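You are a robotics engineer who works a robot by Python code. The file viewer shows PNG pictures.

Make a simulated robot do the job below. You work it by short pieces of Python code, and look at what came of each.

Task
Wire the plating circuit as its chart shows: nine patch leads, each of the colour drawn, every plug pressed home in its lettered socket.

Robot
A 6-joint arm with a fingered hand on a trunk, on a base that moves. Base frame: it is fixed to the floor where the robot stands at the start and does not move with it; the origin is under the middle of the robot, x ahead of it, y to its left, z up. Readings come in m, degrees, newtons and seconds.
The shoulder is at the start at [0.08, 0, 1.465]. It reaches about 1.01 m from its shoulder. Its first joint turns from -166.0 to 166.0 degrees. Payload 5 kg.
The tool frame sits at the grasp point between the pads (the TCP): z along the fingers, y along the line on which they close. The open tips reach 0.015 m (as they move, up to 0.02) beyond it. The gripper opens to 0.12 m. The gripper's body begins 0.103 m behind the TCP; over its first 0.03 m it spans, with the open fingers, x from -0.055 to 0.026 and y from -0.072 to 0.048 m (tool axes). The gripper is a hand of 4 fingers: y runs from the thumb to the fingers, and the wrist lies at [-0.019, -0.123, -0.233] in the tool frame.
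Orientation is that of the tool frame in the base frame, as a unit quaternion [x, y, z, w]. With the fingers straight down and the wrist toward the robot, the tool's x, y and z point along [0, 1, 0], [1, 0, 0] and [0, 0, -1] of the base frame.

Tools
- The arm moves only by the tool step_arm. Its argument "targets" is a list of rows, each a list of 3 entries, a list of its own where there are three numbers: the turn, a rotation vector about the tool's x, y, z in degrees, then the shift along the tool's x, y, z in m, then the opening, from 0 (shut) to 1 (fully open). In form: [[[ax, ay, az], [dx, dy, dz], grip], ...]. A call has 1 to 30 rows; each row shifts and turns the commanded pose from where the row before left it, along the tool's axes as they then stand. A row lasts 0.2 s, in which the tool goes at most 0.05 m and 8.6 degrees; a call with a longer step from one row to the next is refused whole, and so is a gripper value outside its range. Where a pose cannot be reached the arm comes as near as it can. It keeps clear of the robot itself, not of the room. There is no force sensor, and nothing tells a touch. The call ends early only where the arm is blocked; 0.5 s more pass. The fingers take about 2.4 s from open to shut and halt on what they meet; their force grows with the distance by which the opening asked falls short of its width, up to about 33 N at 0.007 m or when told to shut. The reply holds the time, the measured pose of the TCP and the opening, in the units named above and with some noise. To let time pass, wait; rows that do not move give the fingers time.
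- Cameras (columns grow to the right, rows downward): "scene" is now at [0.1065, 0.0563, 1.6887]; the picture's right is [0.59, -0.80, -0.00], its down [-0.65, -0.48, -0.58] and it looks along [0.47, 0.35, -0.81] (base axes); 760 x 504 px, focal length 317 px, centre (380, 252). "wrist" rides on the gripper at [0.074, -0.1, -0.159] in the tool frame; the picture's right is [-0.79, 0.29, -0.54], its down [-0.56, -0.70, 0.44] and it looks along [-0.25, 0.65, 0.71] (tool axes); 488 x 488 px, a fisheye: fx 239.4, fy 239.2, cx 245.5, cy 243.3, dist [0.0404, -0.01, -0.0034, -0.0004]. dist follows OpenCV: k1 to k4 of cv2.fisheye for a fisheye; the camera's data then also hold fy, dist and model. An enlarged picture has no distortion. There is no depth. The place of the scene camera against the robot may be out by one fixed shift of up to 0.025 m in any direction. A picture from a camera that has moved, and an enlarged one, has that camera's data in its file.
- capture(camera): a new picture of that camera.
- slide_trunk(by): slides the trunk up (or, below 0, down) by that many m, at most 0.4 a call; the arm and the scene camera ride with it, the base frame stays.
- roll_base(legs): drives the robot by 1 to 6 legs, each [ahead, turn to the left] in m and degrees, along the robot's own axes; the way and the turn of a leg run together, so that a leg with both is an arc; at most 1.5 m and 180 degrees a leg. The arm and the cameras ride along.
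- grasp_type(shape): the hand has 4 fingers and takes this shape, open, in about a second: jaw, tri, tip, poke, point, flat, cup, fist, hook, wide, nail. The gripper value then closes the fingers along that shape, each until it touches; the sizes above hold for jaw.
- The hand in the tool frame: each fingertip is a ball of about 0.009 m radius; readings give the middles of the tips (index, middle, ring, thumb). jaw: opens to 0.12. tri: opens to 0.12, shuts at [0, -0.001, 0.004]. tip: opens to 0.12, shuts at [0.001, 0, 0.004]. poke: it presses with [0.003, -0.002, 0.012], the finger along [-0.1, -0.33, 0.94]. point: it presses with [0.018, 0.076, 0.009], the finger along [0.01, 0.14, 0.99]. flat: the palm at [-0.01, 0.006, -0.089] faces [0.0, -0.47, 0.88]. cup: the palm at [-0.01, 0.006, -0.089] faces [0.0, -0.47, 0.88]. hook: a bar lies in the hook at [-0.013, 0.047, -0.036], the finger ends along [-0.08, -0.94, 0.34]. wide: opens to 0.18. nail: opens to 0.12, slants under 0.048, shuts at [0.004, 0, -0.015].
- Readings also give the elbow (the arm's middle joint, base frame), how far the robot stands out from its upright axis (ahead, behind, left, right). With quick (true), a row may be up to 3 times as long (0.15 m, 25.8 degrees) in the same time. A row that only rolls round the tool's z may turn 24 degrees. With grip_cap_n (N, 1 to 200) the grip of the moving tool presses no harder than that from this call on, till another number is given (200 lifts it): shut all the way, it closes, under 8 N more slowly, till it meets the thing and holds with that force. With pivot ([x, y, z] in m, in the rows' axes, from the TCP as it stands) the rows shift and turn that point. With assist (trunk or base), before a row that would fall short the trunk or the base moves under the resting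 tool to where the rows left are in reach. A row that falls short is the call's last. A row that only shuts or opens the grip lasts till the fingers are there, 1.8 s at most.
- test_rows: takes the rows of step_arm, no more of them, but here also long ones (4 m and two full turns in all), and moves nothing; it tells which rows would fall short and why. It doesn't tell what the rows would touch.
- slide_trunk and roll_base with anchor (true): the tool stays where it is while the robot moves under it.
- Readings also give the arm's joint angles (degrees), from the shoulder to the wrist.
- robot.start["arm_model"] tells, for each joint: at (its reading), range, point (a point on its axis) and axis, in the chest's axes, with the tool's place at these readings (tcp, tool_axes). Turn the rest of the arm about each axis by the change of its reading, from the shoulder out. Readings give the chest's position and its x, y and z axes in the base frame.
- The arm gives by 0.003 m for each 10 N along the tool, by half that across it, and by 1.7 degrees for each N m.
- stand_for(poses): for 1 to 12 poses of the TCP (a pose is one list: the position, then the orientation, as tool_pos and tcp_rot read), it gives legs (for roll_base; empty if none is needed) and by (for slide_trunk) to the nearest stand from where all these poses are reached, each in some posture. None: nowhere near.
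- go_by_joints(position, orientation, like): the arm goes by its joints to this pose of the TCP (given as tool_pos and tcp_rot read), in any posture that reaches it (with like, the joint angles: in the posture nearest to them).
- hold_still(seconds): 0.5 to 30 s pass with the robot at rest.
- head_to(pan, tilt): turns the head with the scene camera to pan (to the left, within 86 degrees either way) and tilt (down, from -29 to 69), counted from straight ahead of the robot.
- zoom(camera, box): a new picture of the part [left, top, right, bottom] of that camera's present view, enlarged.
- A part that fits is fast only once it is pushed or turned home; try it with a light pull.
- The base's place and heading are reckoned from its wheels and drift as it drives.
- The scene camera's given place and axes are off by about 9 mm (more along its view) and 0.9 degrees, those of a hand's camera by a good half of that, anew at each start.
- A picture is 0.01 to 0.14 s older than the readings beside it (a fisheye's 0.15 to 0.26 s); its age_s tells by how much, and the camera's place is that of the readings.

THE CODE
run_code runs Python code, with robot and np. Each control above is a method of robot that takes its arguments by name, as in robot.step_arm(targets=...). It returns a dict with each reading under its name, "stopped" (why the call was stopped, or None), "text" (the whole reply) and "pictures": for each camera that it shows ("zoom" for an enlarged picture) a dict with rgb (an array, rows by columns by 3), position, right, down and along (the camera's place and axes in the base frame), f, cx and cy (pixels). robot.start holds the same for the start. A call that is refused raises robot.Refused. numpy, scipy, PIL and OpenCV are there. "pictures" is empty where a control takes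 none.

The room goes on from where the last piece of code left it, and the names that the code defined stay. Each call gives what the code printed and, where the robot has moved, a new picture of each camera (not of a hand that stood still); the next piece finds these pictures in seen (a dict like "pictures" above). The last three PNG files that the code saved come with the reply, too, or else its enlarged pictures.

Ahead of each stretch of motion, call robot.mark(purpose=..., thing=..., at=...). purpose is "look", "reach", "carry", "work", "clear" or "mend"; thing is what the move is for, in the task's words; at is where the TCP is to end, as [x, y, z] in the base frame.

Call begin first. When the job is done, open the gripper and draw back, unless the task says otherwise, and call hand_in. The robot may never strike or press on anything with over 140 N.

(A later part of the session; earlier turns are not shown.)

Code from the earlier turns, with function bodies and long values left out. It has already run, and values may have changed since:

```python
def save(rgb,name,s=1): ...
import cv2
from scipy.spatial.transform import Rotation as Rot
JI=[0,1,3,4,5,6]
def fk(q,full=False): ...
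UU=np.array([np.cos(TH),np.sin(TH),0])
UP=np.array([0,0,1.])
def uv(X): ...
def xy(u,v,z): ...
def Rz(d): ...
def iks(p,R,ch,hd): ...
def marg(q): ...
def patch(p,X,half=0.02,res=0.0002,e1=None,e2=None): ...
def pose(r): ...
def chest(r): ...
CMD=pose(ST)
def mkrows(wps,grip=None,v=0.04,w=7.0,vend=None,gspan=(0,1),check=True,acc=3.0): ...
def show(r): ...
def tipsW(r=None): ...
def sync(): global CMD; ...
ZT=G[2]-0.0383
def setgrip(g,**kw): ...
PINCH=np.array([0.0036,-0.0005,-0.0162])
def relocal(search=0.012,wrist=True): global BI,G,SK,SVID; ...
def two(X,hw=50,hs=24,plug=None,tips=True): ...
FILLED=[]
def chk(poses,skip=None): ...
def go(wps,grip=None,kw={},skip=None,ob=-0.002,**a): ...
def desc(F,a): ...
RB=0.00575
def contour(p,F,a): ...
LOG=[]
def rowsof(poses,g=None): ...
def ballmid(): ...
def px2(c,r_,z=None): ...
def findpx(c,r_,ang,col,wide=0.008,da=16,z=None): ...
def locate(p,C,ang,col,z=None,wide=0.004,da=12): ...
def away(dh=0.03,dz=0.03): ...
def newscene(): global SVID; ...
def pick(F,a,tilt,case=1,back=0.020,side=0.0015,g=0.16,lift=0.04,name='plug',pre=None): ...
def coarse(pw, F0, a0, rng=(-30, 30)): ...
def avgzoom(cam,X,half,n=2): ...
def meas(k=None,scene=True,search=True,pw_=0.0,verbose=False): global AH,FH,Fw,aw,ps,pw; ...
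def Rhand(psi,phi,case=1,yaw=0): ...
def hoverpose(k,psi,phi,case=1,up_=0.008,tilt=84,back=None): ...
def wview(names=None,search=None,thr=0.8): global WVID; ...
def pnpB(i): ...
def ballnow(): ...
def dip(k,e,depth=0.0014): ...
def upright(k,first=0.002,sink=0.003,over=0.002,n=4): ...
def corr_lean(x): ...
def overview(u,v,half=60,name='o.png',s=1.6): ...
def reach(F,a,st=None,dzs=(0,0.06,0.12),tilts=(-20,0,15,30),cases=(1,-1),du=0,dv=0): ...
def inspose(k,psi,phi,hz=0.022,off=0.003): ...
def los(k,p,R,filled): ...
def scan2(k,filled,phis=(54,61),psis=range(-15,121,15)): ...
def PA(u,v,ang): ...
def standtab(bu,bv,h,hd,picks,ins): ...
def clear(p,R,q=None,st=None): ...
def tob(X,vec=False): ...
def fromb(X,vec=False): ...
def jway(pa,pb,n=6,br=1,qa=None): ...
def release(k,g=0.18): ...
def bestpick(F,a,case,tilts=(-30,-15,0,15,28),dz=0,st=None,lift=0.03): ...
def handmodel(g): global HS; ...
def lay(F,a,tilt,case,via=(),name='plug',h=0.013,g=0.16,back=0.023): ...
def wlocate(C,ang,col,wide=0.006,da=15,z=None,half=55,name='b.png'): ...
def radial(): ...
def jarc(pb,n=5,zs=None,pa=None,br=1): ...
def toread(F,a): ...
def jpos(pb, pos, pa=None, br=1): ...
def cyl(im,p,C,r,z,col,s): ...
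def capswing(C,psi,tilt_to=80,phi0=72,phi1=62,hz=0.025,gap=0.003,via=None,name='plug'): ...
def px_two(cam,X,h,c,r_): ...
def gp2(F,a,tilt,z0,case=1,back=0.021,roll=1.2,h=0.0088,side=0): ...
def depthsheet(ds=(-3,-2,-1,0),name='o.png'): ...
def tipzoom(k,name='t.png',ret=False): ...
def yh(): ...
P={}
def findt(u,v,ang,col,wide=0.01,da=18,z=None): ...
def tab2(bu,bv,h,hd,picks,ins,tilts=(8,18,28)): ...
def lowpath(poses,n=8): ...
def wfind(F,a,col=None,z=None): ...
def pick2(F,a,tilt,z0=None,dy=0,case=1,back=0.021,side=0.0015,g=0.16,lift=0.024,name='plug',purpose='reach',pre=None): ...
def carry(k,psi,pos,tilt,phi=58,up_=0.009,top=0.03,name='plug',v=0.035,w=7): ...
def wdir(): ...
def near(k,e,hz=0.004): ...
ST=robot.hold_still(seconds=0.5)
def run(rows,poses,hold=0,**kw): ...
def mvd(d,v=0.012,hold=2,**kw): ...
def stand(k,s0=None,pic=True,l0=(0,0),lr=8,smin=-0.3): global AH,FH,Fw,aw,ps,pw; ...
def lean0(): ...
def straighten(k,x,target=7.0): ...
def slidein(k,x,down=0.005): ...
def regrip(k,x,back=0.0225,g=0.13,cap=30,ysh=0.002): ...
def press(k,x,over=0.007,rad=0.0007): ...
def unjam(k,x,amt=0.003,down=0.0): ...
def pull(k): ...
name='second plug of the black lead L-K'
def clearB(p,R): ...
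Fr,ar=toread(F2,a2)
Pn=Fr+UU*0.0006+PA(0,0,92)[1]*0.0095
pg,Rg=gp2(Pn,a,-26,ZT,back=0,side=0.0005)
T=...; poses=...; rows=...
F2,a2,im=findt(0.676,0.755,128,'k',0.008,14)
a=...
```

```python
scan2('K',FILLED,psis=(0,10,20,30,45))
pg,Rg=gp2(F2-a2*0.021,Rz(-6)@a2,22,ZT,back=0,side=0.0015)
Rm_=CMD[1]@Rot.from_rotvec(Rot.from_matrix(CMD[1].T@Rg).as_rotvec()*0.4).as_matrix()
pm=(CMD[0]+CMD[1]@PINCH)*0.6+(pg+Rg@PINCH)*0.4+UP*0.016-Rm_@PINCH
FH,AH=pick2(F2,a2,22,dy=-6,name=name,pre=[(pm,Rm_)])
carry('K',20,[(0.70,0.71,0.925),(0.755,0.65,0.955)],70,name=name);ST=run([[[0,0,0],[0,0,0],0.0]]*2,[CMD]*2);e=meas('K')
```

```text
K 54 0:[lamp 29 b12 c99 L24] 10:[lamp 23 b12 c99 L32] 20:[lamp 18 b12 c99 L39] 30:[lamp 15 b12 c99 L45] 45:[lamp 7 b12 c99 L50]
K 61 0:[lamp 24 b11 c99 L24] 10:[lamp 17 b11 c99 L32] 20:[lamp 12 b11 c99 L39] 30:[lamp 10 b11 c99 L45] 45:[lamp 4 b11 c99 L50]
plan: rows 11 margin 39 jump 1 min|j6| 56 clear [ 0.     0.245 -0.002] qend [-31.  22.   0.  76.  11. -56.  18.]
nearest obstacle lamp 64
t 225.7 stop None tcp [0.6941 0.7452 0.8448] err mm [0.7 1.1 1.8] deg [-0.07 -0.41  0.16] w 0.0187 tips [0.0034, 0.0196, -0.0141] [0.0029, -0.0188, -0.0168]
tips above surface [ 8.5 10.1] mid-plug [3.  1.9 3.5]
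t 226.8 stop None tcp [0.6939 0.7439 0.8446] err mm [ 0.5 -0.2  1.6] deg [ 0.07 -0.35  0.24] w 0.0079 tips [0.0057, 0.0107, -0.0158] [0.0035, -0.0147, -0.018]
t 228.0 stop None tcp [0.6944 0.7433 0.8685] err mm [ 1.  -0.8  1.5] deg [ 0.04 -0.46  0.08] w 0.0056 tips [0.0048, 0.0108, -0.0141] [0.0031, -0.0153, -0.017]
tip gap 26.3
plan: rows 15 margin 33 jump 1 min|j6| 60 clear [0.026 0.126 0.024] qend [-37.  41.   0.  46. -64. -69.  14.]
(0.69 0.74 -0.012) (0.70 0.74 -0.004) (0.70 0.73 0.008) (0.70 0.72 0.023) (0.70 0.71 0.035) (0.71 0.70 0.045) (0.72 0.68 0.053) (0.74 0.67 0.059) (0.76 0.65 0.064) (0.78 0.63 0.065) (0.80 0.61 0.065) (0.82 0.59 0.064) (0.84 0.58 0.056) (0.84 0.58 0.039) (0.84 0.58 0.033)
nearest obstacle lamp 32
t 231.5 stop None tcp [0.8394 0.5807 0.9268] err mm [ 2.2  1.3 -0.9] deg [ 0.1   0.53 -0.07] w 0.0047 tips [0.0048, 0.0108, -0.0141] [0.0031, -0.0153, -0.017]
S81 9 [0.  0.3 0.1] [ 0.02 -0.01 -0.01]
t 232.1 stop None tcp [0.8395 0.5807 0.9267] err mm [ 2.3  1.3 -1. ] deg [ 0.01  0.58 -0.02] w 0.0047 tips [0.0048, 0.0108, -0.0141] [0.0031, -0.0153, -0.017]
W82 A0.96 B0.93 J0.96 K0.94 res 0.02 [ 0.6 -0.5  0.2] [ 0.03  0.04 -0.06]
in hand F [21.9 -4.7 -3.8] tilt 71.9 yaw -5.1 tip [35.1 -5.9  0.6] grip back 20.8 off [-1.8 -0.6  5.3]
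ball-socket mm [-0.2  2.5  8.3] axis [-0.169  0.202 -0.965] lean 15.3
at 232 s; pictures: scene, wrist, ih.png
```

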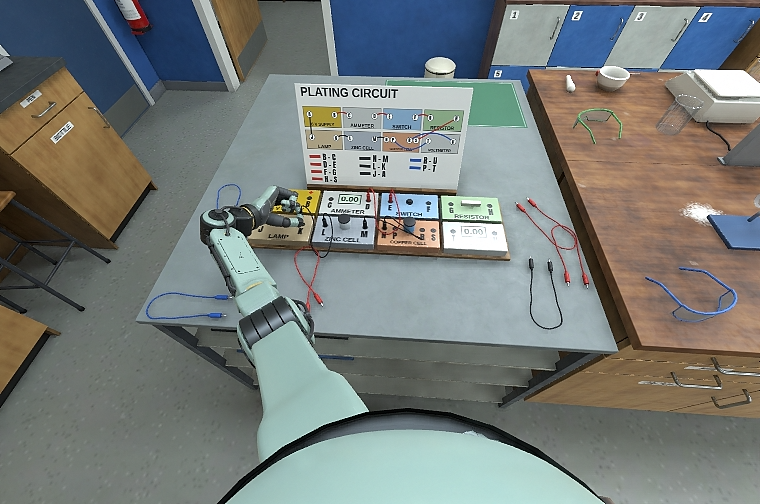

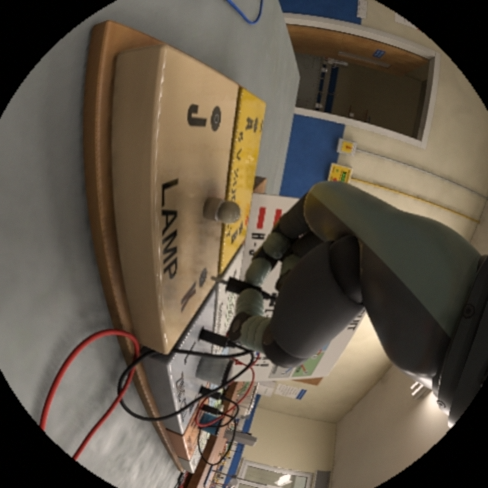

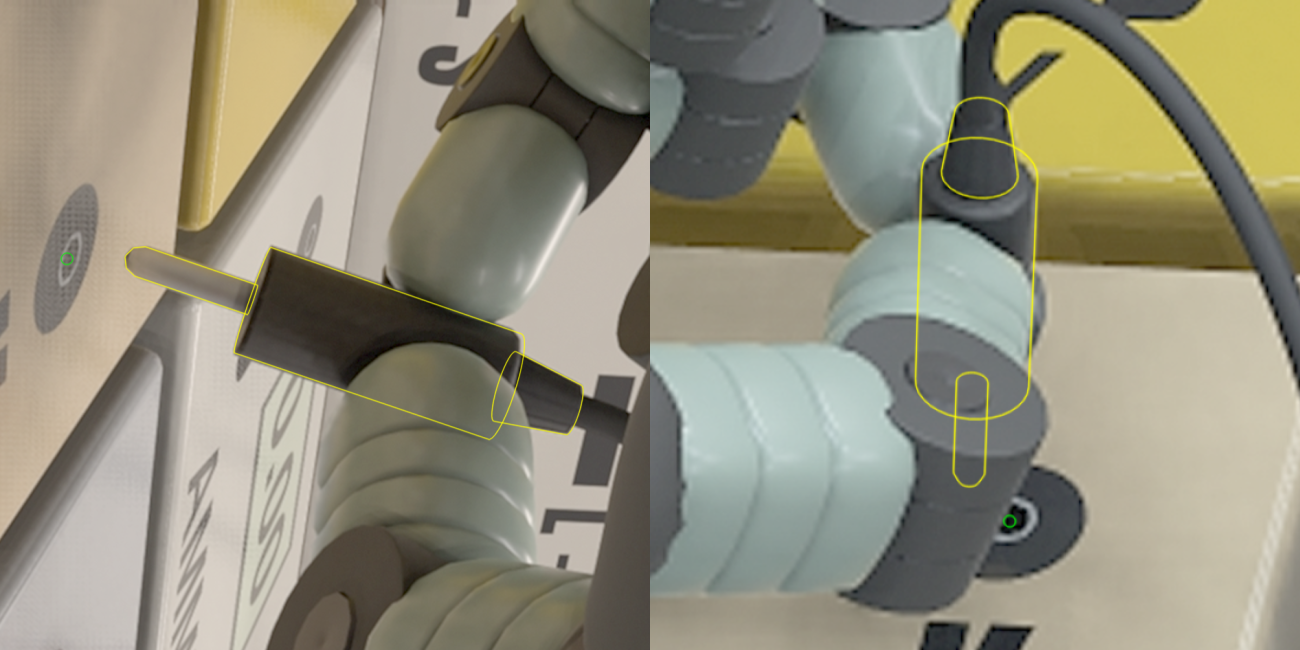

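```python
def tipzoom(k,name='t.png',half=0.012):
    res=half/300;X=SK[k];p=avgzoom('wrist',X,int(half*1900),5);d=X-p['position'];d/=np.linalg.norm(d);e1=np.cross(d,UP);e1/=np.linalg.norm(e1);e2=np.cross(d,e1)
    im=patch(p,X,half,res,e1,e2).astype(np.float32);lo,hi=np.percentile(im,(1,99.5));im=(255*np.clip((im-lo*.8)/(hi-lo*.8),0,1)).astype(np.uint8).copy();dh=np.cross(UP,e1)
    for s in range(-6,7):
        y=300+50*s;cv2.line(im,(0,y),(15 if s else 40,y),(255,255,0),1);cv2.line(im,(600-(15 if s else 40),y),(600,y),(255,255,0),1);cv2.line(im,(y,590 if s else 575),(y,600),(255,255,0),1)
    global TZ;TZ=(k,p,res,e1,e2,dh);print('tipzoom: far',uv(dh).round(2),'right',uv(e1).round(2),'elev %.1f'%np.degrees(-np.arcsin(d[2])));save(im,name);return dh,e1
def mirror(xt,yt,yr):
    # tip pixel (xt,yt) and the top of its mirror image (row yr) -> ball centre from the socket
    k,p,res,e1,e2,dh=TZ;X=SK[k];c=p['position'];A=X+e1*(xt-300)*res+e2*(yt-300)*res-c;B=X+e1*(xt-300)*res+e2*(yr-300)*res-c
    sa=A[2]/(A@dh);sb=B[2]/(B@dh);D=-2*(c[2]-X[2])/(sa+sb);T=c+A*D/(A@dh)-X+UP*0.0016
    print('by mirror: far %.1f right %.1f ball height %.1f'%(T@dh*1000,T@e1*1000,T[2]*1000),(uv(T)*1000).round(1));return T
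dh,e1=tipzoom('K');print('fit: far %.1f right %.1f'%(e@dh*1000,e@e1*1000))
```

```text
tipzoom: far [ 0.77 -0.63  0.  ] right [-0.63 -0.77  0.  ] elev 17.7
fit: far -1.8 right -1.8
at 232 s; pictures: t.png
```

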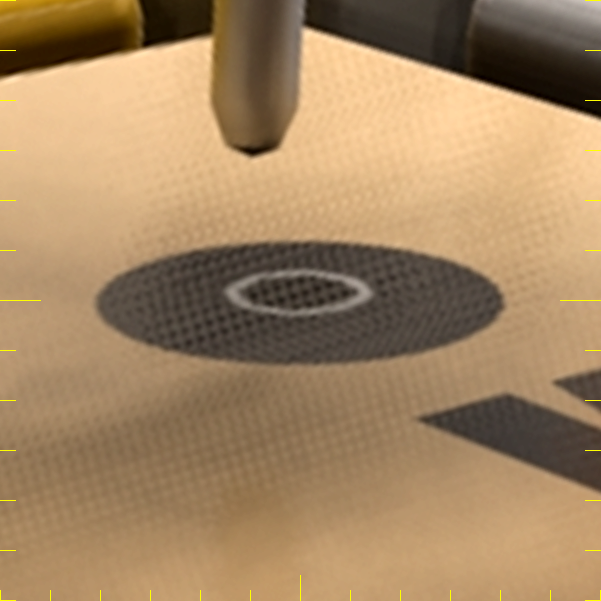

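```python
def approach(k,e,hz=0.0036):
    global BOFF
    BOFF=SK[k]+e-pose(ST)[0]
    robot.mark(purpose='work',thing='plug into socket '+k,at=(pose(ST)[0]-e-UP*0.013).tolist())
    err=pose(ST)[0]-CMD[0];d=-e+UP*hz+err*[.4,.4,0]+UP*(min(err[2],0.002)-0.0015)*0.7
    mvd(d,v=0.004);e=ball(k);wview();dh,e1=tipzoom(k);print('by readings: far %.1f right %.1f height %.1f'%(e@dh*1000,e@e1*1000,e[2]*1000));return e
def ball(k): return pose(ST)[0]+BOFF-SK[k]
e=approach('K',dh*0.0002-e1*0.00185+UP*0.0076)
```

```text
t 233.0 stop None tcp [0.8402 0.5796 0.9195] err mm [ 3.4  1.  -2.4] deg [ 0.1   0.09 -0.13] w 0.0048 tips [0.0048, 0.0108, -0.0141] [0.0031, -0.0153, -0.017]
   asked [-0.4 -0.8 -5.7] went [ 0.7 -1.1 -7.2]
W83 A0.95 B0.80 J0.95 res 0.02 [-0.4 -0.1  1. ] [-0.03  0.07  0.03]
tipzoom: far [ 0.77 -0.64  0.  ] right [-0.64 -0.77  0.  ] elev 15.3
by readings: far 1.4 right -1.5 height 0.4
at 233 s; pictures: scene, wrist, t.png
```

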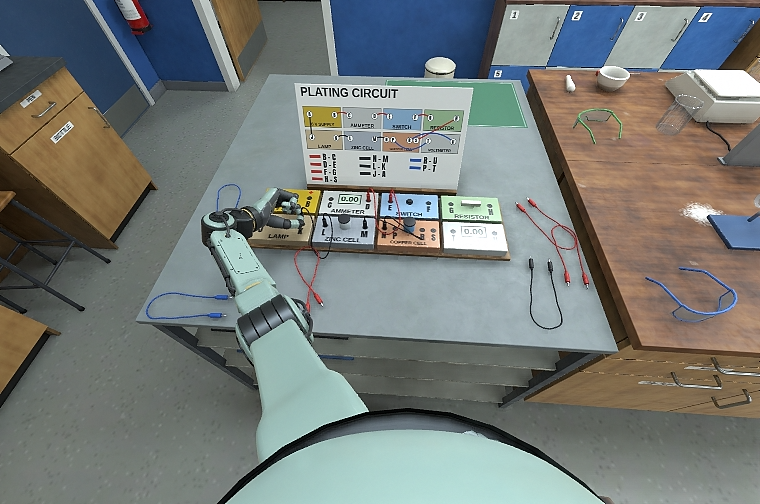

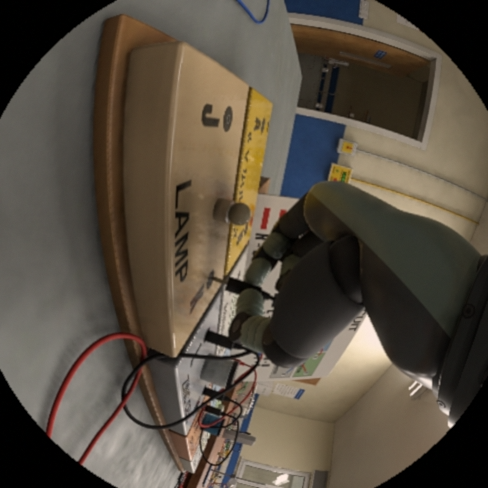

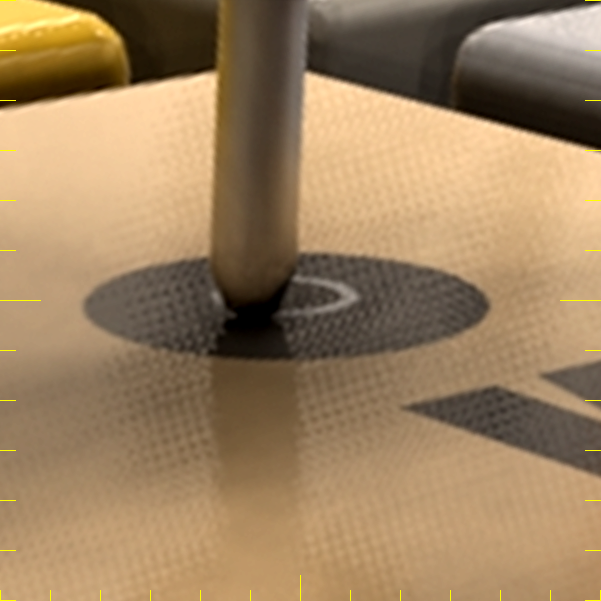

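```python
def jac(q=None):
    ch,hd=chest(ST);q=np.array(ST['joint angles'],float) if q is None else q;p0,R0=fk(q);J=[]
    for j in JI:
        q2=q.copy();q2[j]+=0.01;p,R=fk(q2);J.append(np.r_[Rz(hd)@(p-p0)*1000,np.degrees(Rz(hd)@Rot.from_matrix(R@R0.T).as_rotvec())]/0.01)
    return np.array(J).T
def jerr():
    p,R=pose(ST);return np.linalg.solve(jac(),np.r_[(p-CMD[0])*1000,np.degrees(Rot.from_matrix(R@CMD[1].T).as_rotvec())])
J=jac();print(J.round(2));print('lag',jerr().round(2));print('last move',np.linalg.solve(J,np.r_[LOG[-1][0]*1000,0,0,0]).round(2))
print(ST['tcp_rot'],ST['joint angles'],ST['tool_pos'])
```

```text
[[  7.15   5.18   2.24  -2.08   1.96  -0.07]
 [-10.37   6.68   2.89   1.17   4.14   0.62]
 [  0.    12.01   6.72  -3.79   0.06  -0.51]
 [  0.     0.79   0.79   0.61   0.38   0.87]
 [  0.    -0.61  -0.61   0.79  -0.19  -0.26]
 [ -1.     0.     0.    -0.09   0.9   -0.42]]
lag [ 0.16  1.08 -2.36 -0.26  0.62  1.06]
last move [ 0.03  0.1  -1.17 -0.38  0.48  1.03]
[0.424, 0.766, -0.236, 0.423] [-37.0, 42.3, 0.0, 42.5, -65.0, -68.5, 16.1] [0.7013, 0.7416, 0.9195]
at 233 s; pictures: none, as the robot has not moved
```

```python
mvd(dh*0.0016+e1*0.0018,v=0.003);wview();dh,e1=tipzoom('K',half=0.009)
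```

```text
t 233.7 stop None tcp [0.8367 0.5785 0.9209] err mm [-0.2  2.3 -1. ] deg [ 0.1   0.15 -0.24] w 0.0048 tips [0.0048, 0.0108, -0.0141] [0.0031, -0.0153, -0.017]
   asked [ 0.1 -2.4  0. ] went [-3.5 -1.1  1.4]
W84 A0.95 B0.89 J0.96 K0.81 res 0.04 [ 0.9 -0.2  0.4] [0.04 0.   0.01]
tipzoom: far [ 0.78 -0.62  0.  ] right [-0.62 -0.78  0.  ] elev 15.9
at 234 s; pictures: scene, wrist, t.png
```

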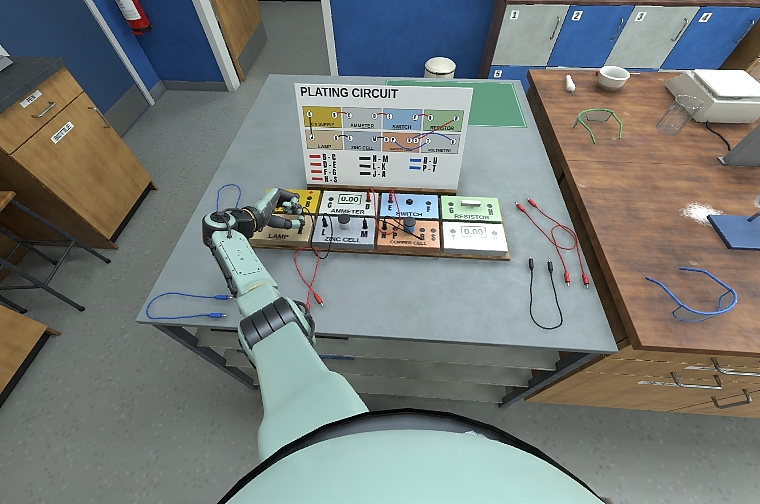

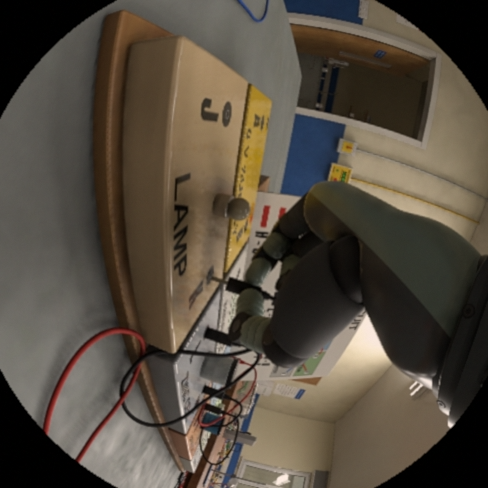

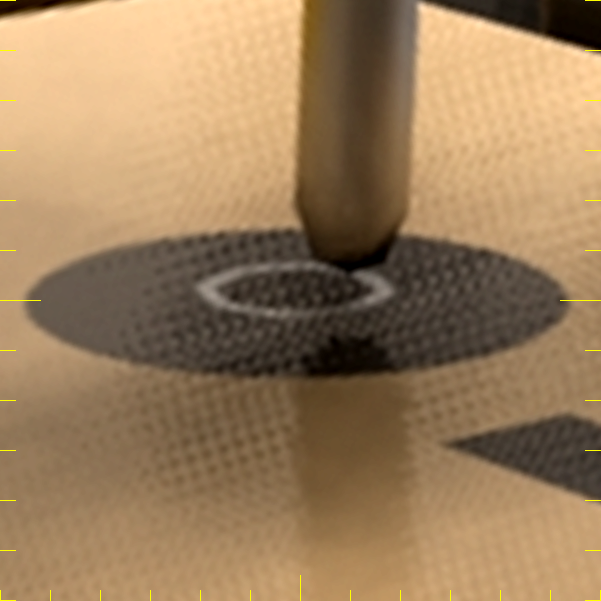

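```python
print(ST['joint angles'],ST['chest position'],ST['chest axes']);print(ST['text'])
mirror(350,269,337)
for d_,m_ in LOG[-25:]:print((uv(d_)*1000).round(1),(uv(m_-d_)*1000).round(1))
```

```text
[-36.9, 41.5, 0.0, 44.1, -64.6, -68.7, 15.2] [0.0283, 0.3109, 1.4038] [[0.965, 0.2623, -0.0001], [-0.2623, 0.965, -0.0001], [0.0001, 0.0001, 1.0]]
time: 233.7
tool_pos: [0.6981, 0.7398, 0.9209]
tcp_rot: [0.423, 0.766, -0.236, 0.422]
grip_width: 0.0048
shape: nail
fingertips: [[0.0048, 0.0108, -0.0141], [-0.0107, -0.0039, -0.0642], [-0.0322, -0.0072, -0.0733], [0.0031, -0.0153, -0.017]]
joint angles: [-36.9, 41.5, 0.0, 44.1, -64.6, -68.7, 15.2]
elbow: [0.2891, 0.5664, 1.1281]
joints allow a turn about the tool's z of: [20.0, -60.0]
trunk travel left (down, up): [-0.683, 0.157]
robot x, y, heading: [0.0296, 0.3107, 15.0]
stands out: [0.81, 0.296, 0.443, 0.338]
chest position: [0.0283, 0.3109, 1.4038]
chest axes: [[0.965, 0.2623, -0.0001], [-0.2623, 0.965, -0.0001], [0.0001, 0.0001, 1.0]]
head pan, tilt: [0.1, 54.9]
by mirror: far -0.3 right 1.5 ball height 2.7 [-1.2 -1.   2.7]
[ -0.2 -11.4  -9.7] [-0.   1.1 -1.1]
[ 0.  -0.5 -5. ] [ 0.7 -0.8  1.6]
[ 0.  0. -9.] [-0.7  1.8  6.6]
[-3. -1. -0.] [ 2.5 -0.1 -3.3]
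[ 0.4  1.9 -5.9] [ 0.1  1.5 -2.8]
[ 0.3  0.6 -7.5] [1.6 1.3 0.2]
[ -1.6  -1.1 -11.8] [1.8 0.9 4.4]
[ 1.6 -1.9 -7.9] [2.2 1.5 2.6]
[-1.9 -2.4 -0. ] [-1.   0.  -2.8]
[-0.3 -1.2 -3. ] [1.  1.8 1. ]
[ 1.  -1.4 -8.2] [-0.9  0.7 -0. ]
[-4.5  0.4  0.6] [-1.1  0.9  0.1]
[ 0.   0.  -4.5] [0.4 0.4 2.9]
[ 1.9 -1.6 -1.5] [ 0.3  0.2 -2.7]
[-2.3  3.8 -5.6] [-2.3  0.2 -1.4]
[-0.1 -0.2 -5.8] [-0.4 -1.5  2.7]
[-0.4 -0.8 -5.7] [ 1.1 -0.3 -1.5]
[ 0.1 -2.4  0. ] [-3.6  1.3  1.4]
at 234 s; pictures: none, as the robot has not moved
```

```python
mvd(xy(-0.0010,0.0020,-0.0040),v=0.0025);wview();dh,e1=tipzoom('K',half=0.009)
```

```text
t 234.6 stop None tcp [0.836  0.5781 0.917 ] err mm [ 0.1 -0.  -0.9] deg [ 0.1   0.09 -0.13] w 0.0047 tips [0.0048, 0.0108, -0.0141] [0.0019, -0.0145, -0.0169]
   asked [-1.  2. -4.] went [-0.7 -0.4 -3.9]
W85 A0.94 J0.94 res 0.00 [1.1 0.3 0.1] [-0.11  0.11  0.08]
tipzoom: far [ 0.78 -0.63  0.  ] right [-0.63 -0.78  0.  ] elev 14.3
at 235 s; pictures: scene, wrist, t.png
```

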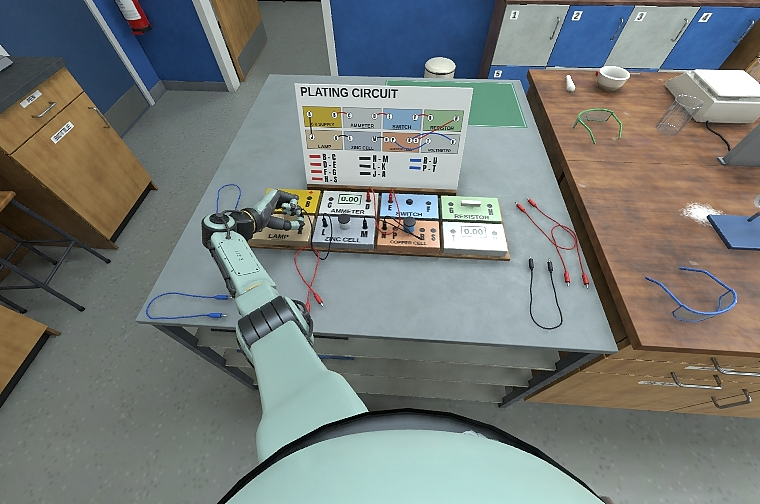

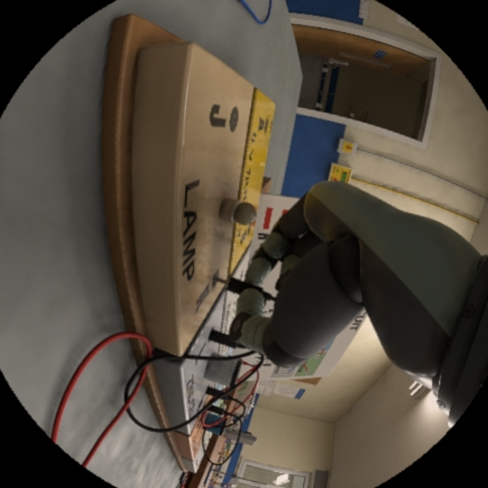

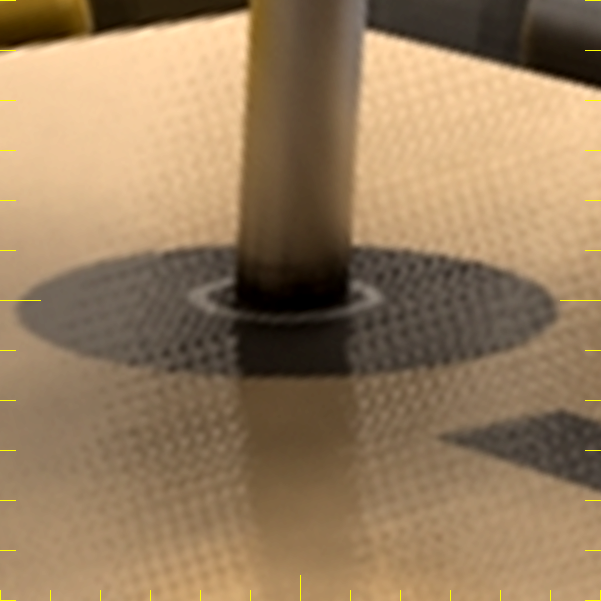

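```python
def straighten(k,x,target=6.5):
    p_,R_=CMD;c=corr_lean(x);lean=np.hypot(x[1],x[2])
    T=np.array(ST['fingertips']);L=(FH-(T[0]+T[3])/2)@AH+x[0]/1000;rise=L*(1-np.cos(np.radians(lean)))
    dn=(x[0]-target)/1000+0.0008;n=max(2,int(np.ceil(np.linalg.norm(c)/0.004)))
    poses=[(p_+c*s+UP*rise*(2*s-s*s)-UP*min(dn,0.0022)*s,R_) for s in np.linspace(0,1,n+1)[1:]]+[(p_+c+UP*(rise-dn),R_)]
    print('shift',(uv(c)*1000).round(1),'down %.1f'%(dn*1000));chk(poses,k);run(rowsof(poses),poses,hold=2,grip_cap_n=12);return stand(k,target+1.5,lr=6)
x=stand('K',11,l0=lean0())
if x[0]<12.8 and np.hypot(x[3],x[4])<1: x=straighten('K',x)
```

```text
W86 A0.94 J0.94 res 0.01 [1.1 0.3 0.1] [-0.11  0.11  0.08]
in hand F [19.9 -3.4 -2.7] tilt 66.9 yaw -1.6 tip [32.8 -3.8  2.7] grip back 20.3 off [-2.1 -1.   4.8]
pin showing 11.1 mm, top leans fwd 4.6 left -7.9 deg [ 0.8 -0.2] score 59.1
shift [-3.4  4.8 -0. ] down 5.4
nearest obstacle lamp 17
t 235.8 stop None tcp [0.8323 0.5831 0.9125] err mm [-0.1  0.2 -0.4] deg [ 0.1   0.09 -0.13] w 0.0038 tips [0.0048, 0.0108, -0.0141] [0.0019, -0.0145, -0.0169]
W87 A0.95 J0.95 res 0.01 [-0.3 -0.3 -0.3] [-0.03  0.02  0.03]
in hand F [18.5 -2.4 -0.5] tilt 58.8 yaw 0.8 tip [30.5 -2.2  6.8] grip back 20.8 off [-2.6 -0.9  4.3]
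pin showing 6.5 mm, top leans fwd -0.4 left -1.1 deg [0.1 0.2] score 65.3
at 236 s; pictures: scene, wrist, ih.png
```

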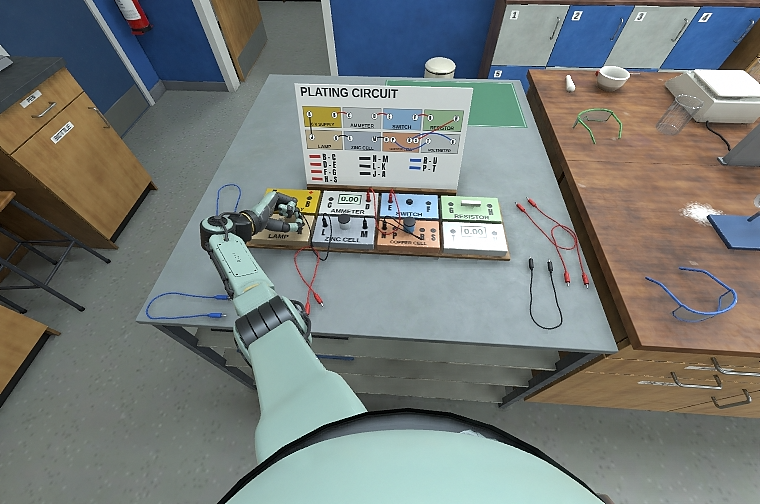

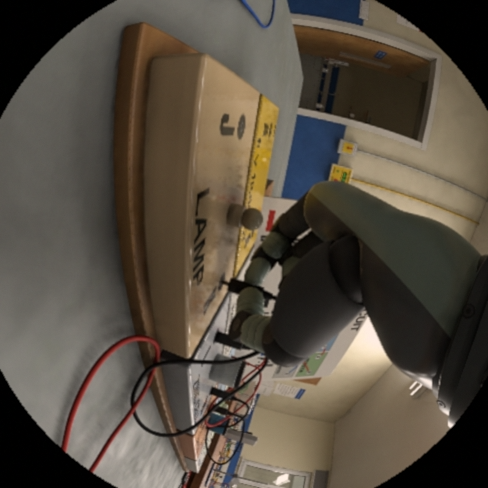

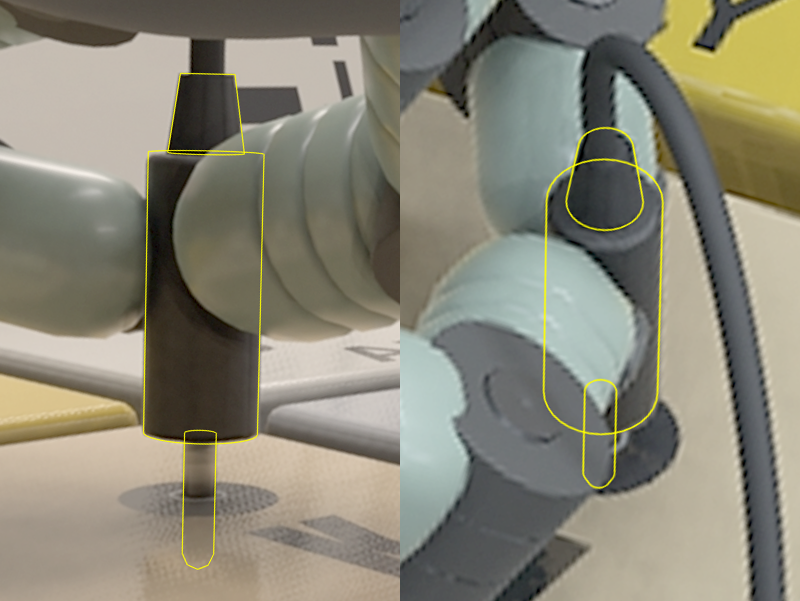

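```python
def seat(k,x):
    x=regrip(k,x,back=0.022);T=np.array(ST['fingertips']);gap=np.linalg.norm(T[0]-T[3])*1000
    if gap<21 or np.hypot(x[1],x[2])>6 or x[0]>11:print('check before pressing; gap',gap);return x
    return press(k,x)
x=seat('K',x)
```

```text
t 238.8 stop None tcp [0.8337 0.5789 0.9113] err mm [ 1.3  0.9 -1.4] deg [ 0.1   0.09 -0.13] w 0.0066 tips [0.005, 0.012, -0.0148] [0.0028, -0.0117, -0.0181]
   asked [-0.1 -4.9 -0.2] went [ 1.4 -4.2 -1.2]
W88 A0.94 J0.94 res 0.01 [ 0.1 -1.  -0.4] [-0.01 -0.09 -0.01]
in hand F [19.6 -0.9 -4.6] tilt 58.2 yaw 0.6 tip [31.5 -0.8  2.8] grip back 19.5 off [-0.9 -1.3  1.5]
pin showing 6.4 mm, top leans fwd -0.4 left -0.6 deg [-0.  -0.3] score 55.8
t 240.2 stop None tcp [0.8328 0.5809 0.9039] err mm [0.9 2.6 4.6] deg [-0.07  0.32  0.38] w 0.0066 tips [0.005, 0.012, -0.0148] [0.0028, -0.0121, -0.0188]
W89 A0.94 J0.94 res 0.01 [-0.1 -1.  -0.6] [-0.03 -0.    0.04]
in hand F [18.8 -1.6 -4.9] tilt 57.4 yaw -1.8 tip [30.6 -2.1  2.6] grip back 19.0 off [-1.1 -1.   1.7]
pin showing -0.3 mm, top leans fwd 1.2 left 1.0 deg [0.2 0.3] score 48.9
at 240 s; pictures: scene, wrist, ih.png
```

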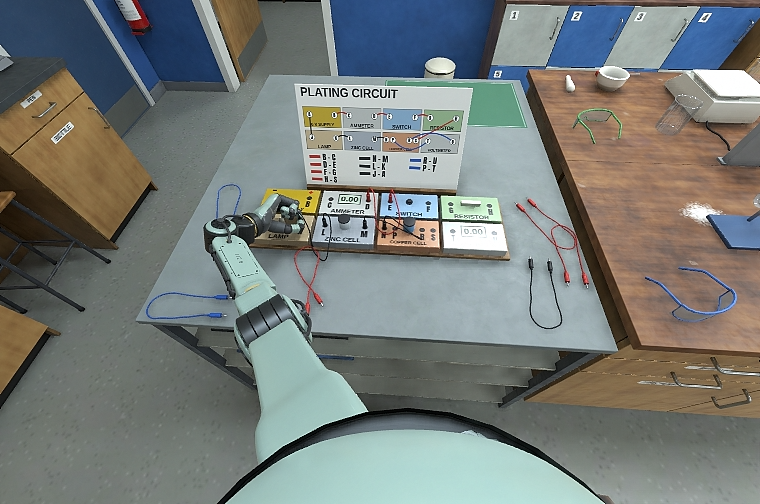

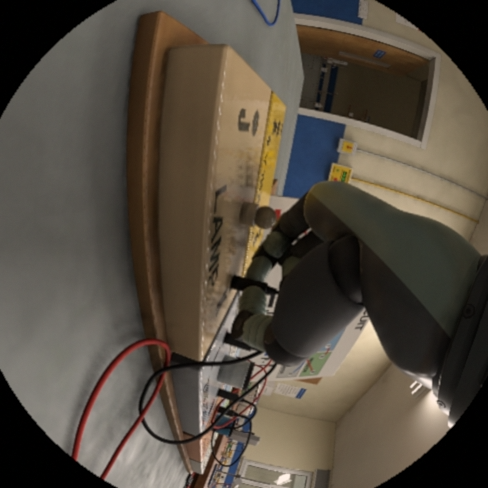

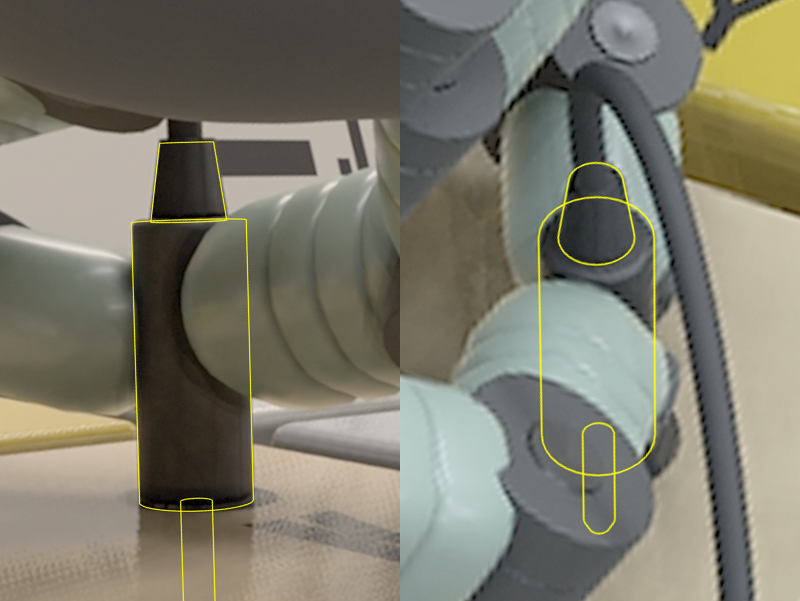

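```python
x=pull('K');newscene();q=overview(0.66,0.55,48,s=1.3)
P['rLa']=findpx(321,302,-135,'r',0.012,22);P['rLb']=findpx(307,310,175,'r',0.012,22)
for k in ('rLa','rLb'):reach(*P[k],tilts=(0,10,20,28),cases=(1,),dzs=(0,0.08,0.15))
for k in 'CB':scan2(k,FILLED,psis=(15,30,45,60,75))
```

```text
t 241.9 stop None tcp [0.8333 0.5809 0.9066] err mm [ 0.9  1.  -2.3] deg [ 0.14  0.02 -0.26] w 0.0065 tips [0.0046, 0.0133, -0.0144] [0.0045, -0.015, -0.0152]
hand rose 2.7
W90 A0.95 J0.95 res 0.01 [-0.2 -0.4 -0.4] [0.   0.09 0.06]
in hand F [21.5 -1.5 -1.9] tilt 58.0 yaw 1.1 tip [33.4 -1.3  5.5] grip back 21.2 off [-1.  -1.1  1.7]
pin showing -0.5 mm, top leans fwd -0.9 left -0.3 deg [-0.1  0.3] score 50.4
K holds
S91 9 [0.1 0.3 0.1] [ 0.02 -0.   -0.  ]
plug [0.5884 0.501  0.8568] ang -141.1 score 27.2 shift [7.9 8.6 0. ]
plug [0.5533 0.5308 0.8568] ang 187.8 score 20.7 shift [ 0.7 -1.2  0. ]
case 1 dz 0 t0:1/1 [ -10   24   39 -114 -104]  t10:-2/-2 [ -11   30   36 -117 -100]  t20:-3/-3 [ -13   36   33 -118  -97]  t28:-2/-2 [ -14   42   31 -117  -97]
case 1 dz 0.08 t0:12/12 [ -10   25   36 -103 -113]  t10:10/10 [ -11   32   33 -105 -109]  t20:13/15 [ -13   43   29 -100 -109]  t28:-
case 1 dz 0.15 t0:19/24 [ -10   30   35  -91 -122]  t10:-  t20:-  t28:-
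case 1 dz 0 t0:16/16 [-10  11  40 -99 -75]  t10:10/10 [ -10   16   42 -105  -71]  t20:6/6 [  -9   21   44 -109  -67]  t28:4/4 [  -9   25   45 -111  -65]
case 1 dz 0.08 t0:23/26 [-10  10  39 -89 -84]  t10:21/21 [-10  16  40 -94 -80]  t20:17/17 [ -9  22  42 -98 -77]  t28:15/15 [  -9   27   42 -100  -76]
case 1 dz 0.15 t0:24/28 [-10  12  40 -79 -92]  t10:24/31 [-10  18  40 -84 -88]  t20:25/28 [ -9  27  41 -87 -87]  t28:-
C 54 15:[lamp 14 b12 c15 L16] 30:[L 25 b12 c25 L0] 45:[L 19 b12 c35 L23] 60:[L 17 b12 c43 L0] 75:[L 19 b12 c52 L12]
C 61 15:[lamp 9 b4 c15 L7] 30:[K 15 b6 c26 L0] 45:[L 15 b11 c36 L23] 60:[L 9 b11 c44 L0] 75:[L 7 b11 c52 L12]
B 54 15:[K 37 b12 c15 L26] 30:[K 25 b12 c25 L4] 45:[K 19 b12 c35 L22] 60:[K 17 b12 c43 L0] 75:[K 19 b12 c52 L22]
B 61 15:[lamp 32 b4 c15 L26] 30:[K 24 b6 c26 L0] 45:[K 15 b11 c36 L22] 60:[K 9 b11 c44 L0] 75:[K 7 b11 c52 L22]
at 242 s; pictures: scene, wrist, ih.png, o.png, a.png
```

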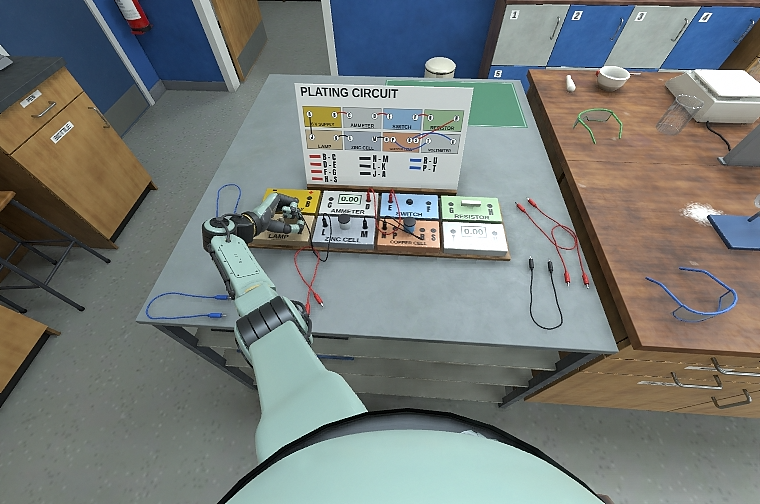

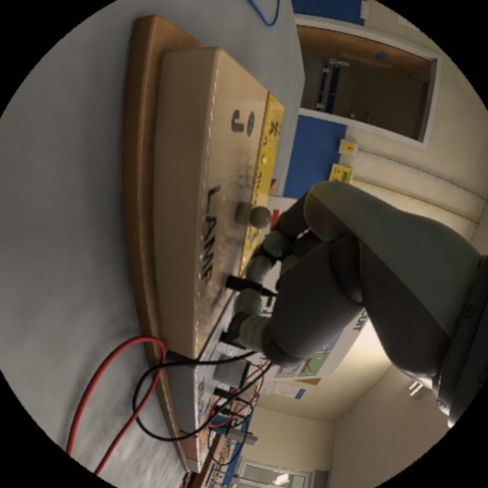

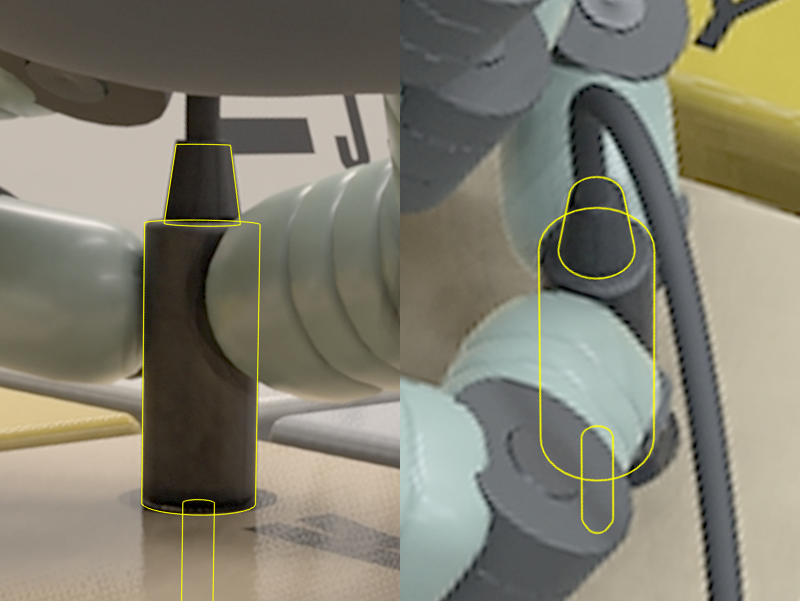

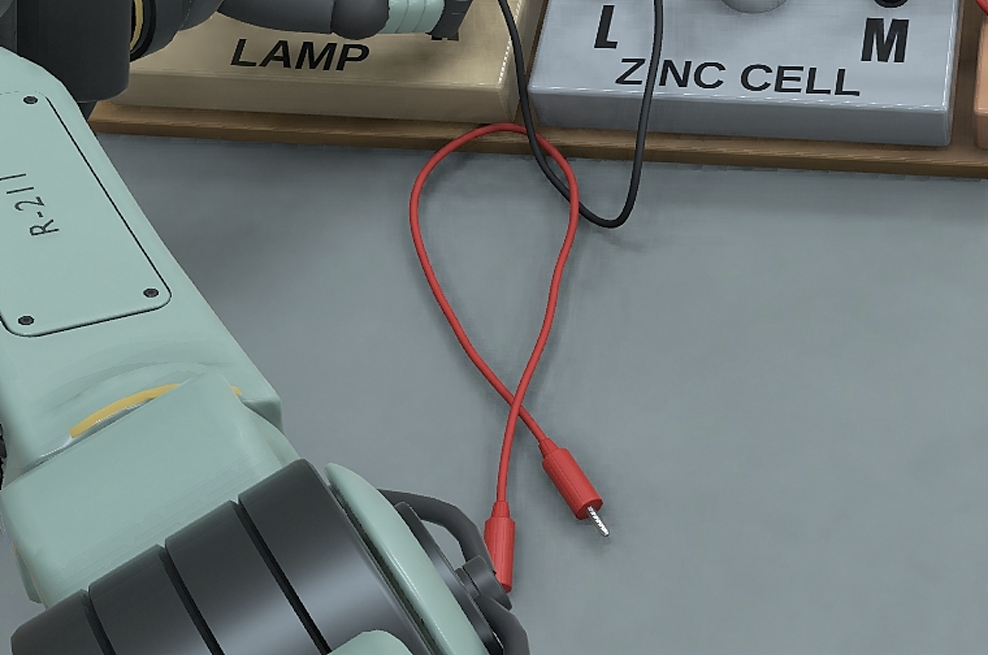

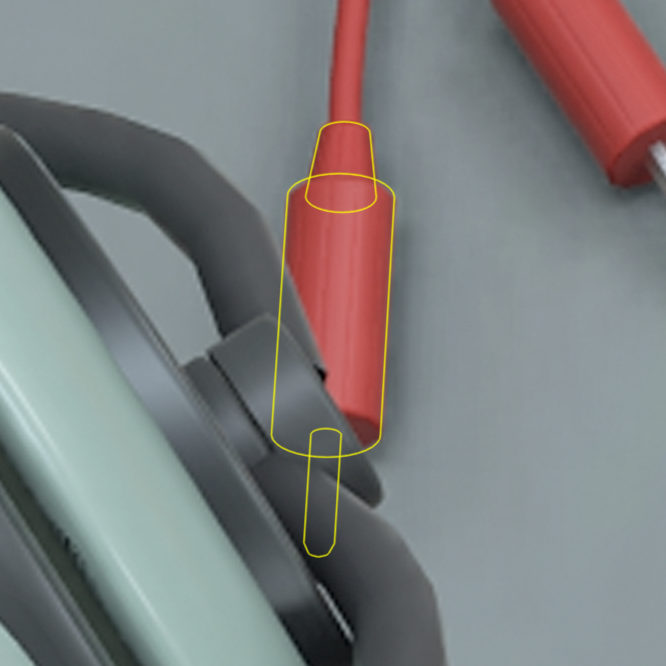

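```python
def mg(p,R,bu,bv,h,hd=3.2):
    s=iks(p,R,xy(bu,bv,h),hd+12);return '%.0f[J2 %.0f J4 %.0f]'%(marg(s[1]),s[1][1],s[1][3]) if s else '-'
F2,a2=P['rLb']
for bu in (0.093,0.14,0.18):
  for h in (1.40,1.46):
    bv=0.297+(bu-0.093)*0.056
    print(bu,h,'rLb',mg(*gp2(F2-a2*0.02,Rz(-20)@a2,18,ZT,back=0),bu,bv,h),'next',mg(*gp2(*PA(0.66,0.59,175),18,ZT,back=0),bu,bv,h),'C',mg(*inspose('C',45,58),bu,bv,h),'B',mg(*inspose('B',45,58),bu,bv,h),'B15',mg(*inspose('B',15,54),bu,bv,h),'A',mg(*inspose('A',45,58),bu,bv,h))
for bu in (0.14,0.18):
  for h in (1.42,1.48,1.55):
    for k in ('b2a','b2b','b1b'):
        F,a=P[k];print(bu,h,k,[(dy,t,mg(*gp2(F-a*0.02,Rz(dy)@a,t,ZT,back=0),bu,0.302,h)) for dy in (-22,) for t in (-15,0,10)])
```

```text
0.093 1.4 rLb 16[J2 13 J4 91] next 21[J2 31 J4 63] C 49[J2 36 J4 51] B 31[J2 45 J4 33] B15 - A -
0.093 1.46 rLb 23[J2 13 J4 81] next 30[J2 33 J4 50] C 28[J2 41 J4 30] B - B15 - A -
0.14 1.4 rLb 15[J2 6 J4 100] next 18[J2 23 J4 76] C 44[J2 28 J4 65] B 51[J2 35 J4 54] B15 - A -
0.14 1.46 rLb 22[J2 6 J4 90] next 26[J2 24 J4 65] C 46[J2 30 J4 52] B 34[J2 39 J4 36] B15 - A -
0.18 1.4 rLb 15[J2 1 J4 106] next 17[J2 17 J4 85] C 38[J2 22 J4 75] B 45[J2 28 J4 65] B15 - A 30[J2 46 J4 32]
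0.18 1.46 rLb 17[J2 0 J4 97] next 24[J2 17 J4 75] C 39[J2 23 J4 63] B 47[J2 30 J4 51] B15 - A -
0.14 1.42 b2a [(-22, -15, '19[J2 38 J4 50]'), (-22, 0, '-'), (-22, 10, '-')]
0.14 1.42 b2b [(-22, -15, '16[J2 30 J4 64]'), (-22, 0, '13[J2 40 J4 46]'), (-22, 10, '-')]
0.14 1.42 b1b [(-22, -15, '-'), (-22, 0, '-'), (-22, 10, '-')]
0.14 1.48 b2a [(-22, -15, '28[J2 43 J4 30]'), (-22, 0, '-'), (-22, 10, '-')]
0.14 1.48 b2b [(-22, -15, '25[J2 32 J4 51]'), (-22, 0, '-'), (-22, 10, '-')]
0.14 1.48 b1b [(-22, -15, '-'), (-22, 0, '-'), (-22, 10, '-')]
0.14 1.55 b2a [(-22, -15, '-'), (-22, 0, '-'), (-22, 10, '-')]
0.14 1.55 b2b [(-22, -15, '-'), (-22, 0, '-'), (-22, 10, '-')]
0.14 1.55 b1b [(-22, -15, '-'), (-22, 0, '-'), (-22, 10, '-')]
0.18 1.42 b2a [(-22, -15, '16[J2 32 J4 61]'), (-22, 0, '14[J2 43 J4 41]'), (-22, 10, '-')]
0.18 1.42 b2b [(-22, -15, '15[J2 25 J4 72]'), (-22, 0, '10[J2 34 J4 57]'), (-22, 10, '10[J2 43 J4 40]')]
0.18 1.42 b1b [(-22, -15, '-'), (-22, 0, '-'), (-22, 10, '-')]
0.18 1.48 b2a [(-22, -15, '26[J2 34 J4 47]'), (-22, 0, '-'), (-22, 10, '-')]
0.18 1.48 b2b [(-22, -15, '23[J2 26 J4 60]'), (-22, 0, '21[J2 37 J4 41]'), (-22, 10, '-')]
0.18 1.48 b1b [(-22, -15, '-'), (-22, 0, '-'), (-22, 10, '-')]
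0.18 1.55 b2a [(-22, -15, '-'), (-22, 0, '-'), (-22, 10, '-')]
0.18 1.55 b2b [(-22, -15, '35[J2 31 J4 40]'), (-22, 0, '-'), (-22, 10, '-')]
0.18 1.55 b1b [(-22, -15, '-'), (-22, 0, '-'), (-22, 10, '-')]
at 242 s; pictures: none, as the robot has not moved
```

```python
name='first plug of the red lead B-C'
pg,Rg=gp2(F2-a2*0.02,Rz(-20)@a2,18,ZT,back=0);fw=Rz(chest(ST)[1])@np.array([1.,0,0])
p,R,h=release('K');handmodel(0.18)
p1=(p+h*0.014+UP*0.018,R);p2=(p+h*0.045+UP*0.055,R)
W=[p1,p2]+jpos((pg+UP*0.075-fw*0.085,Rg),[(0.75,0.62,0.985),(0.66,0.60,0.975),(0.57,0.565,0.95)],pa=p2)
rows,poses=mkrows(W,0.17,w=8,v=0.048);lowpath(poses)
if chk(poses,'K')>0:
    robot.mark(purpose='reach',thing=name,at=pg.tolist());run(rows,poses);handmodel(0.17)
    ST=robot.roll_base(legs=[[0.085,0]]);show(ST);print(ST['stopped'],uv(chest(ST)[0]),chest(ST)[1]);sync()
```

```text
t 243.2 stop None tcp [0.832  0.5811 0.9079] err mm [-0.4  1.2 -1. ] deg [ 0.15  0.18 -0.15] w 0.0204 tips [0.004, 0.0205, -0.0138] [0.0027, -0.0205, -0.0156]
plan: rows 18 margin 2 jump 1 min|j6| 68 clear [0.013 0.124 0.013] qend [  -9.    4.    0.  115.   45. -109.  -40.]
(0.83 0.59 0.019) (0.81 0.62 0.064) (0.77 0.62 0.079) (0.73 0.61 0.080) (0.67 0.60 0.073) (0.62 0.58 0.063) (0.57 0.56 0.053) (0.52 0.54 0.044) (0.49 0.53 0.037)
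nearest obstacle lamp 19
t 247.3 stop None tcp [0.4878 0.5289 0.9161] err mm [ 1.  -1.  -2.2] deg [-0.37 -0.16 -0.19] w 0.0222 tips [0.0048, 0.0206, -0.0151] [0.0027, -0.0205, -0.0156]
t 248.5 stop None tcp [0.5703 0.535  0.9164] err mm [83.4  5.1 -1.9] deg [-0.25 -0.28 -0.17] w 0.0222 tips [0.0048, 0.0206, -0.0151] [0.0027, -0.0205, -0.0156]
None [0.174  0.3018 1.4046] 15.248083490116382
at 248 s; pictures: scene, wrist
```

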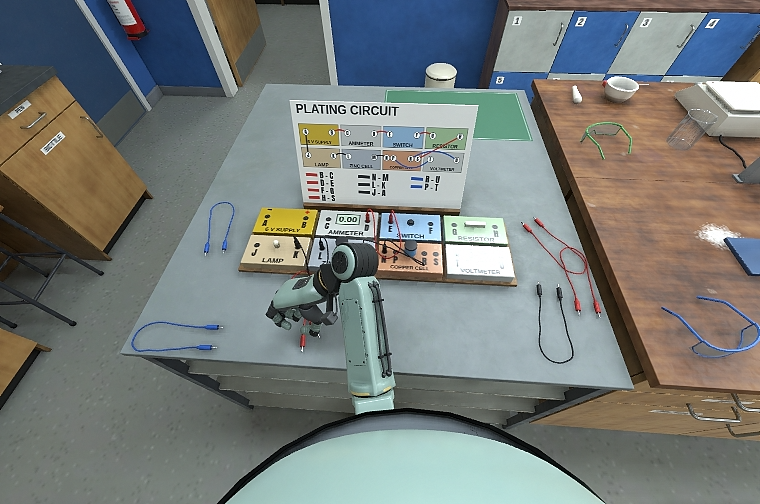

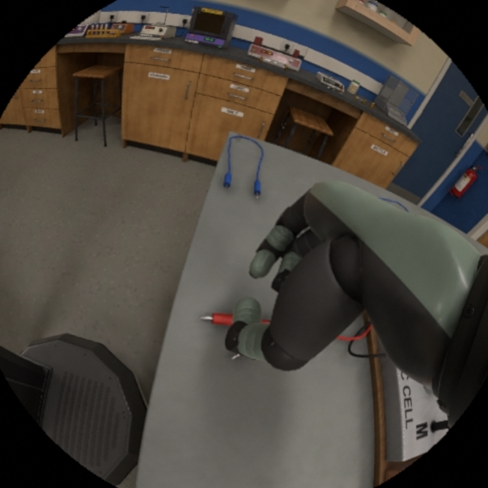

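```python
ST=robot.hold_still(seconds=0.5);sync()
mv=relocal(0.010,wrist=False);WVID=None
P={k:(mv(F),mv(a,True)) for k,(F,a) in P.items()}
F2,a2=P['rLb'];F2,a2,im=findt(*uv(F2)[:2],188,'r',0.005,8);save(im,'a.png');print(uv(P['rLb'][0]))
Fs,as_=F2,a2;F2,a2=wfind(F2,a2)
```

```text
rms 0.35 G [ 0.8249  0.3688  0.8895 -0.387 ] sdz 0.0003 CW [-0.     -0.0016 -0.0027  0.0019 -0.0032 -0.006 ] sd [0.0002 0.0004 0.0005 0.0007 0.0007 0.0008] CS [-0.0072 -0.0034  0.0124  0.0015 -0.0124  0.0026]
seen 11 0 board moved [-0.001   0.0005 -0.      0.0372]
plug [0.5526 0.5315 0.8568] ang 186.9 score 24.3 shift [0.4 0.1 0. ]
[0.5521 0.5312 0.8568]
wrist fit shift [-0.2 -1.8  0. ] dang 0.2 score 23.1
at 249 s; pictures: scene, wrist, a.png, b.png
```

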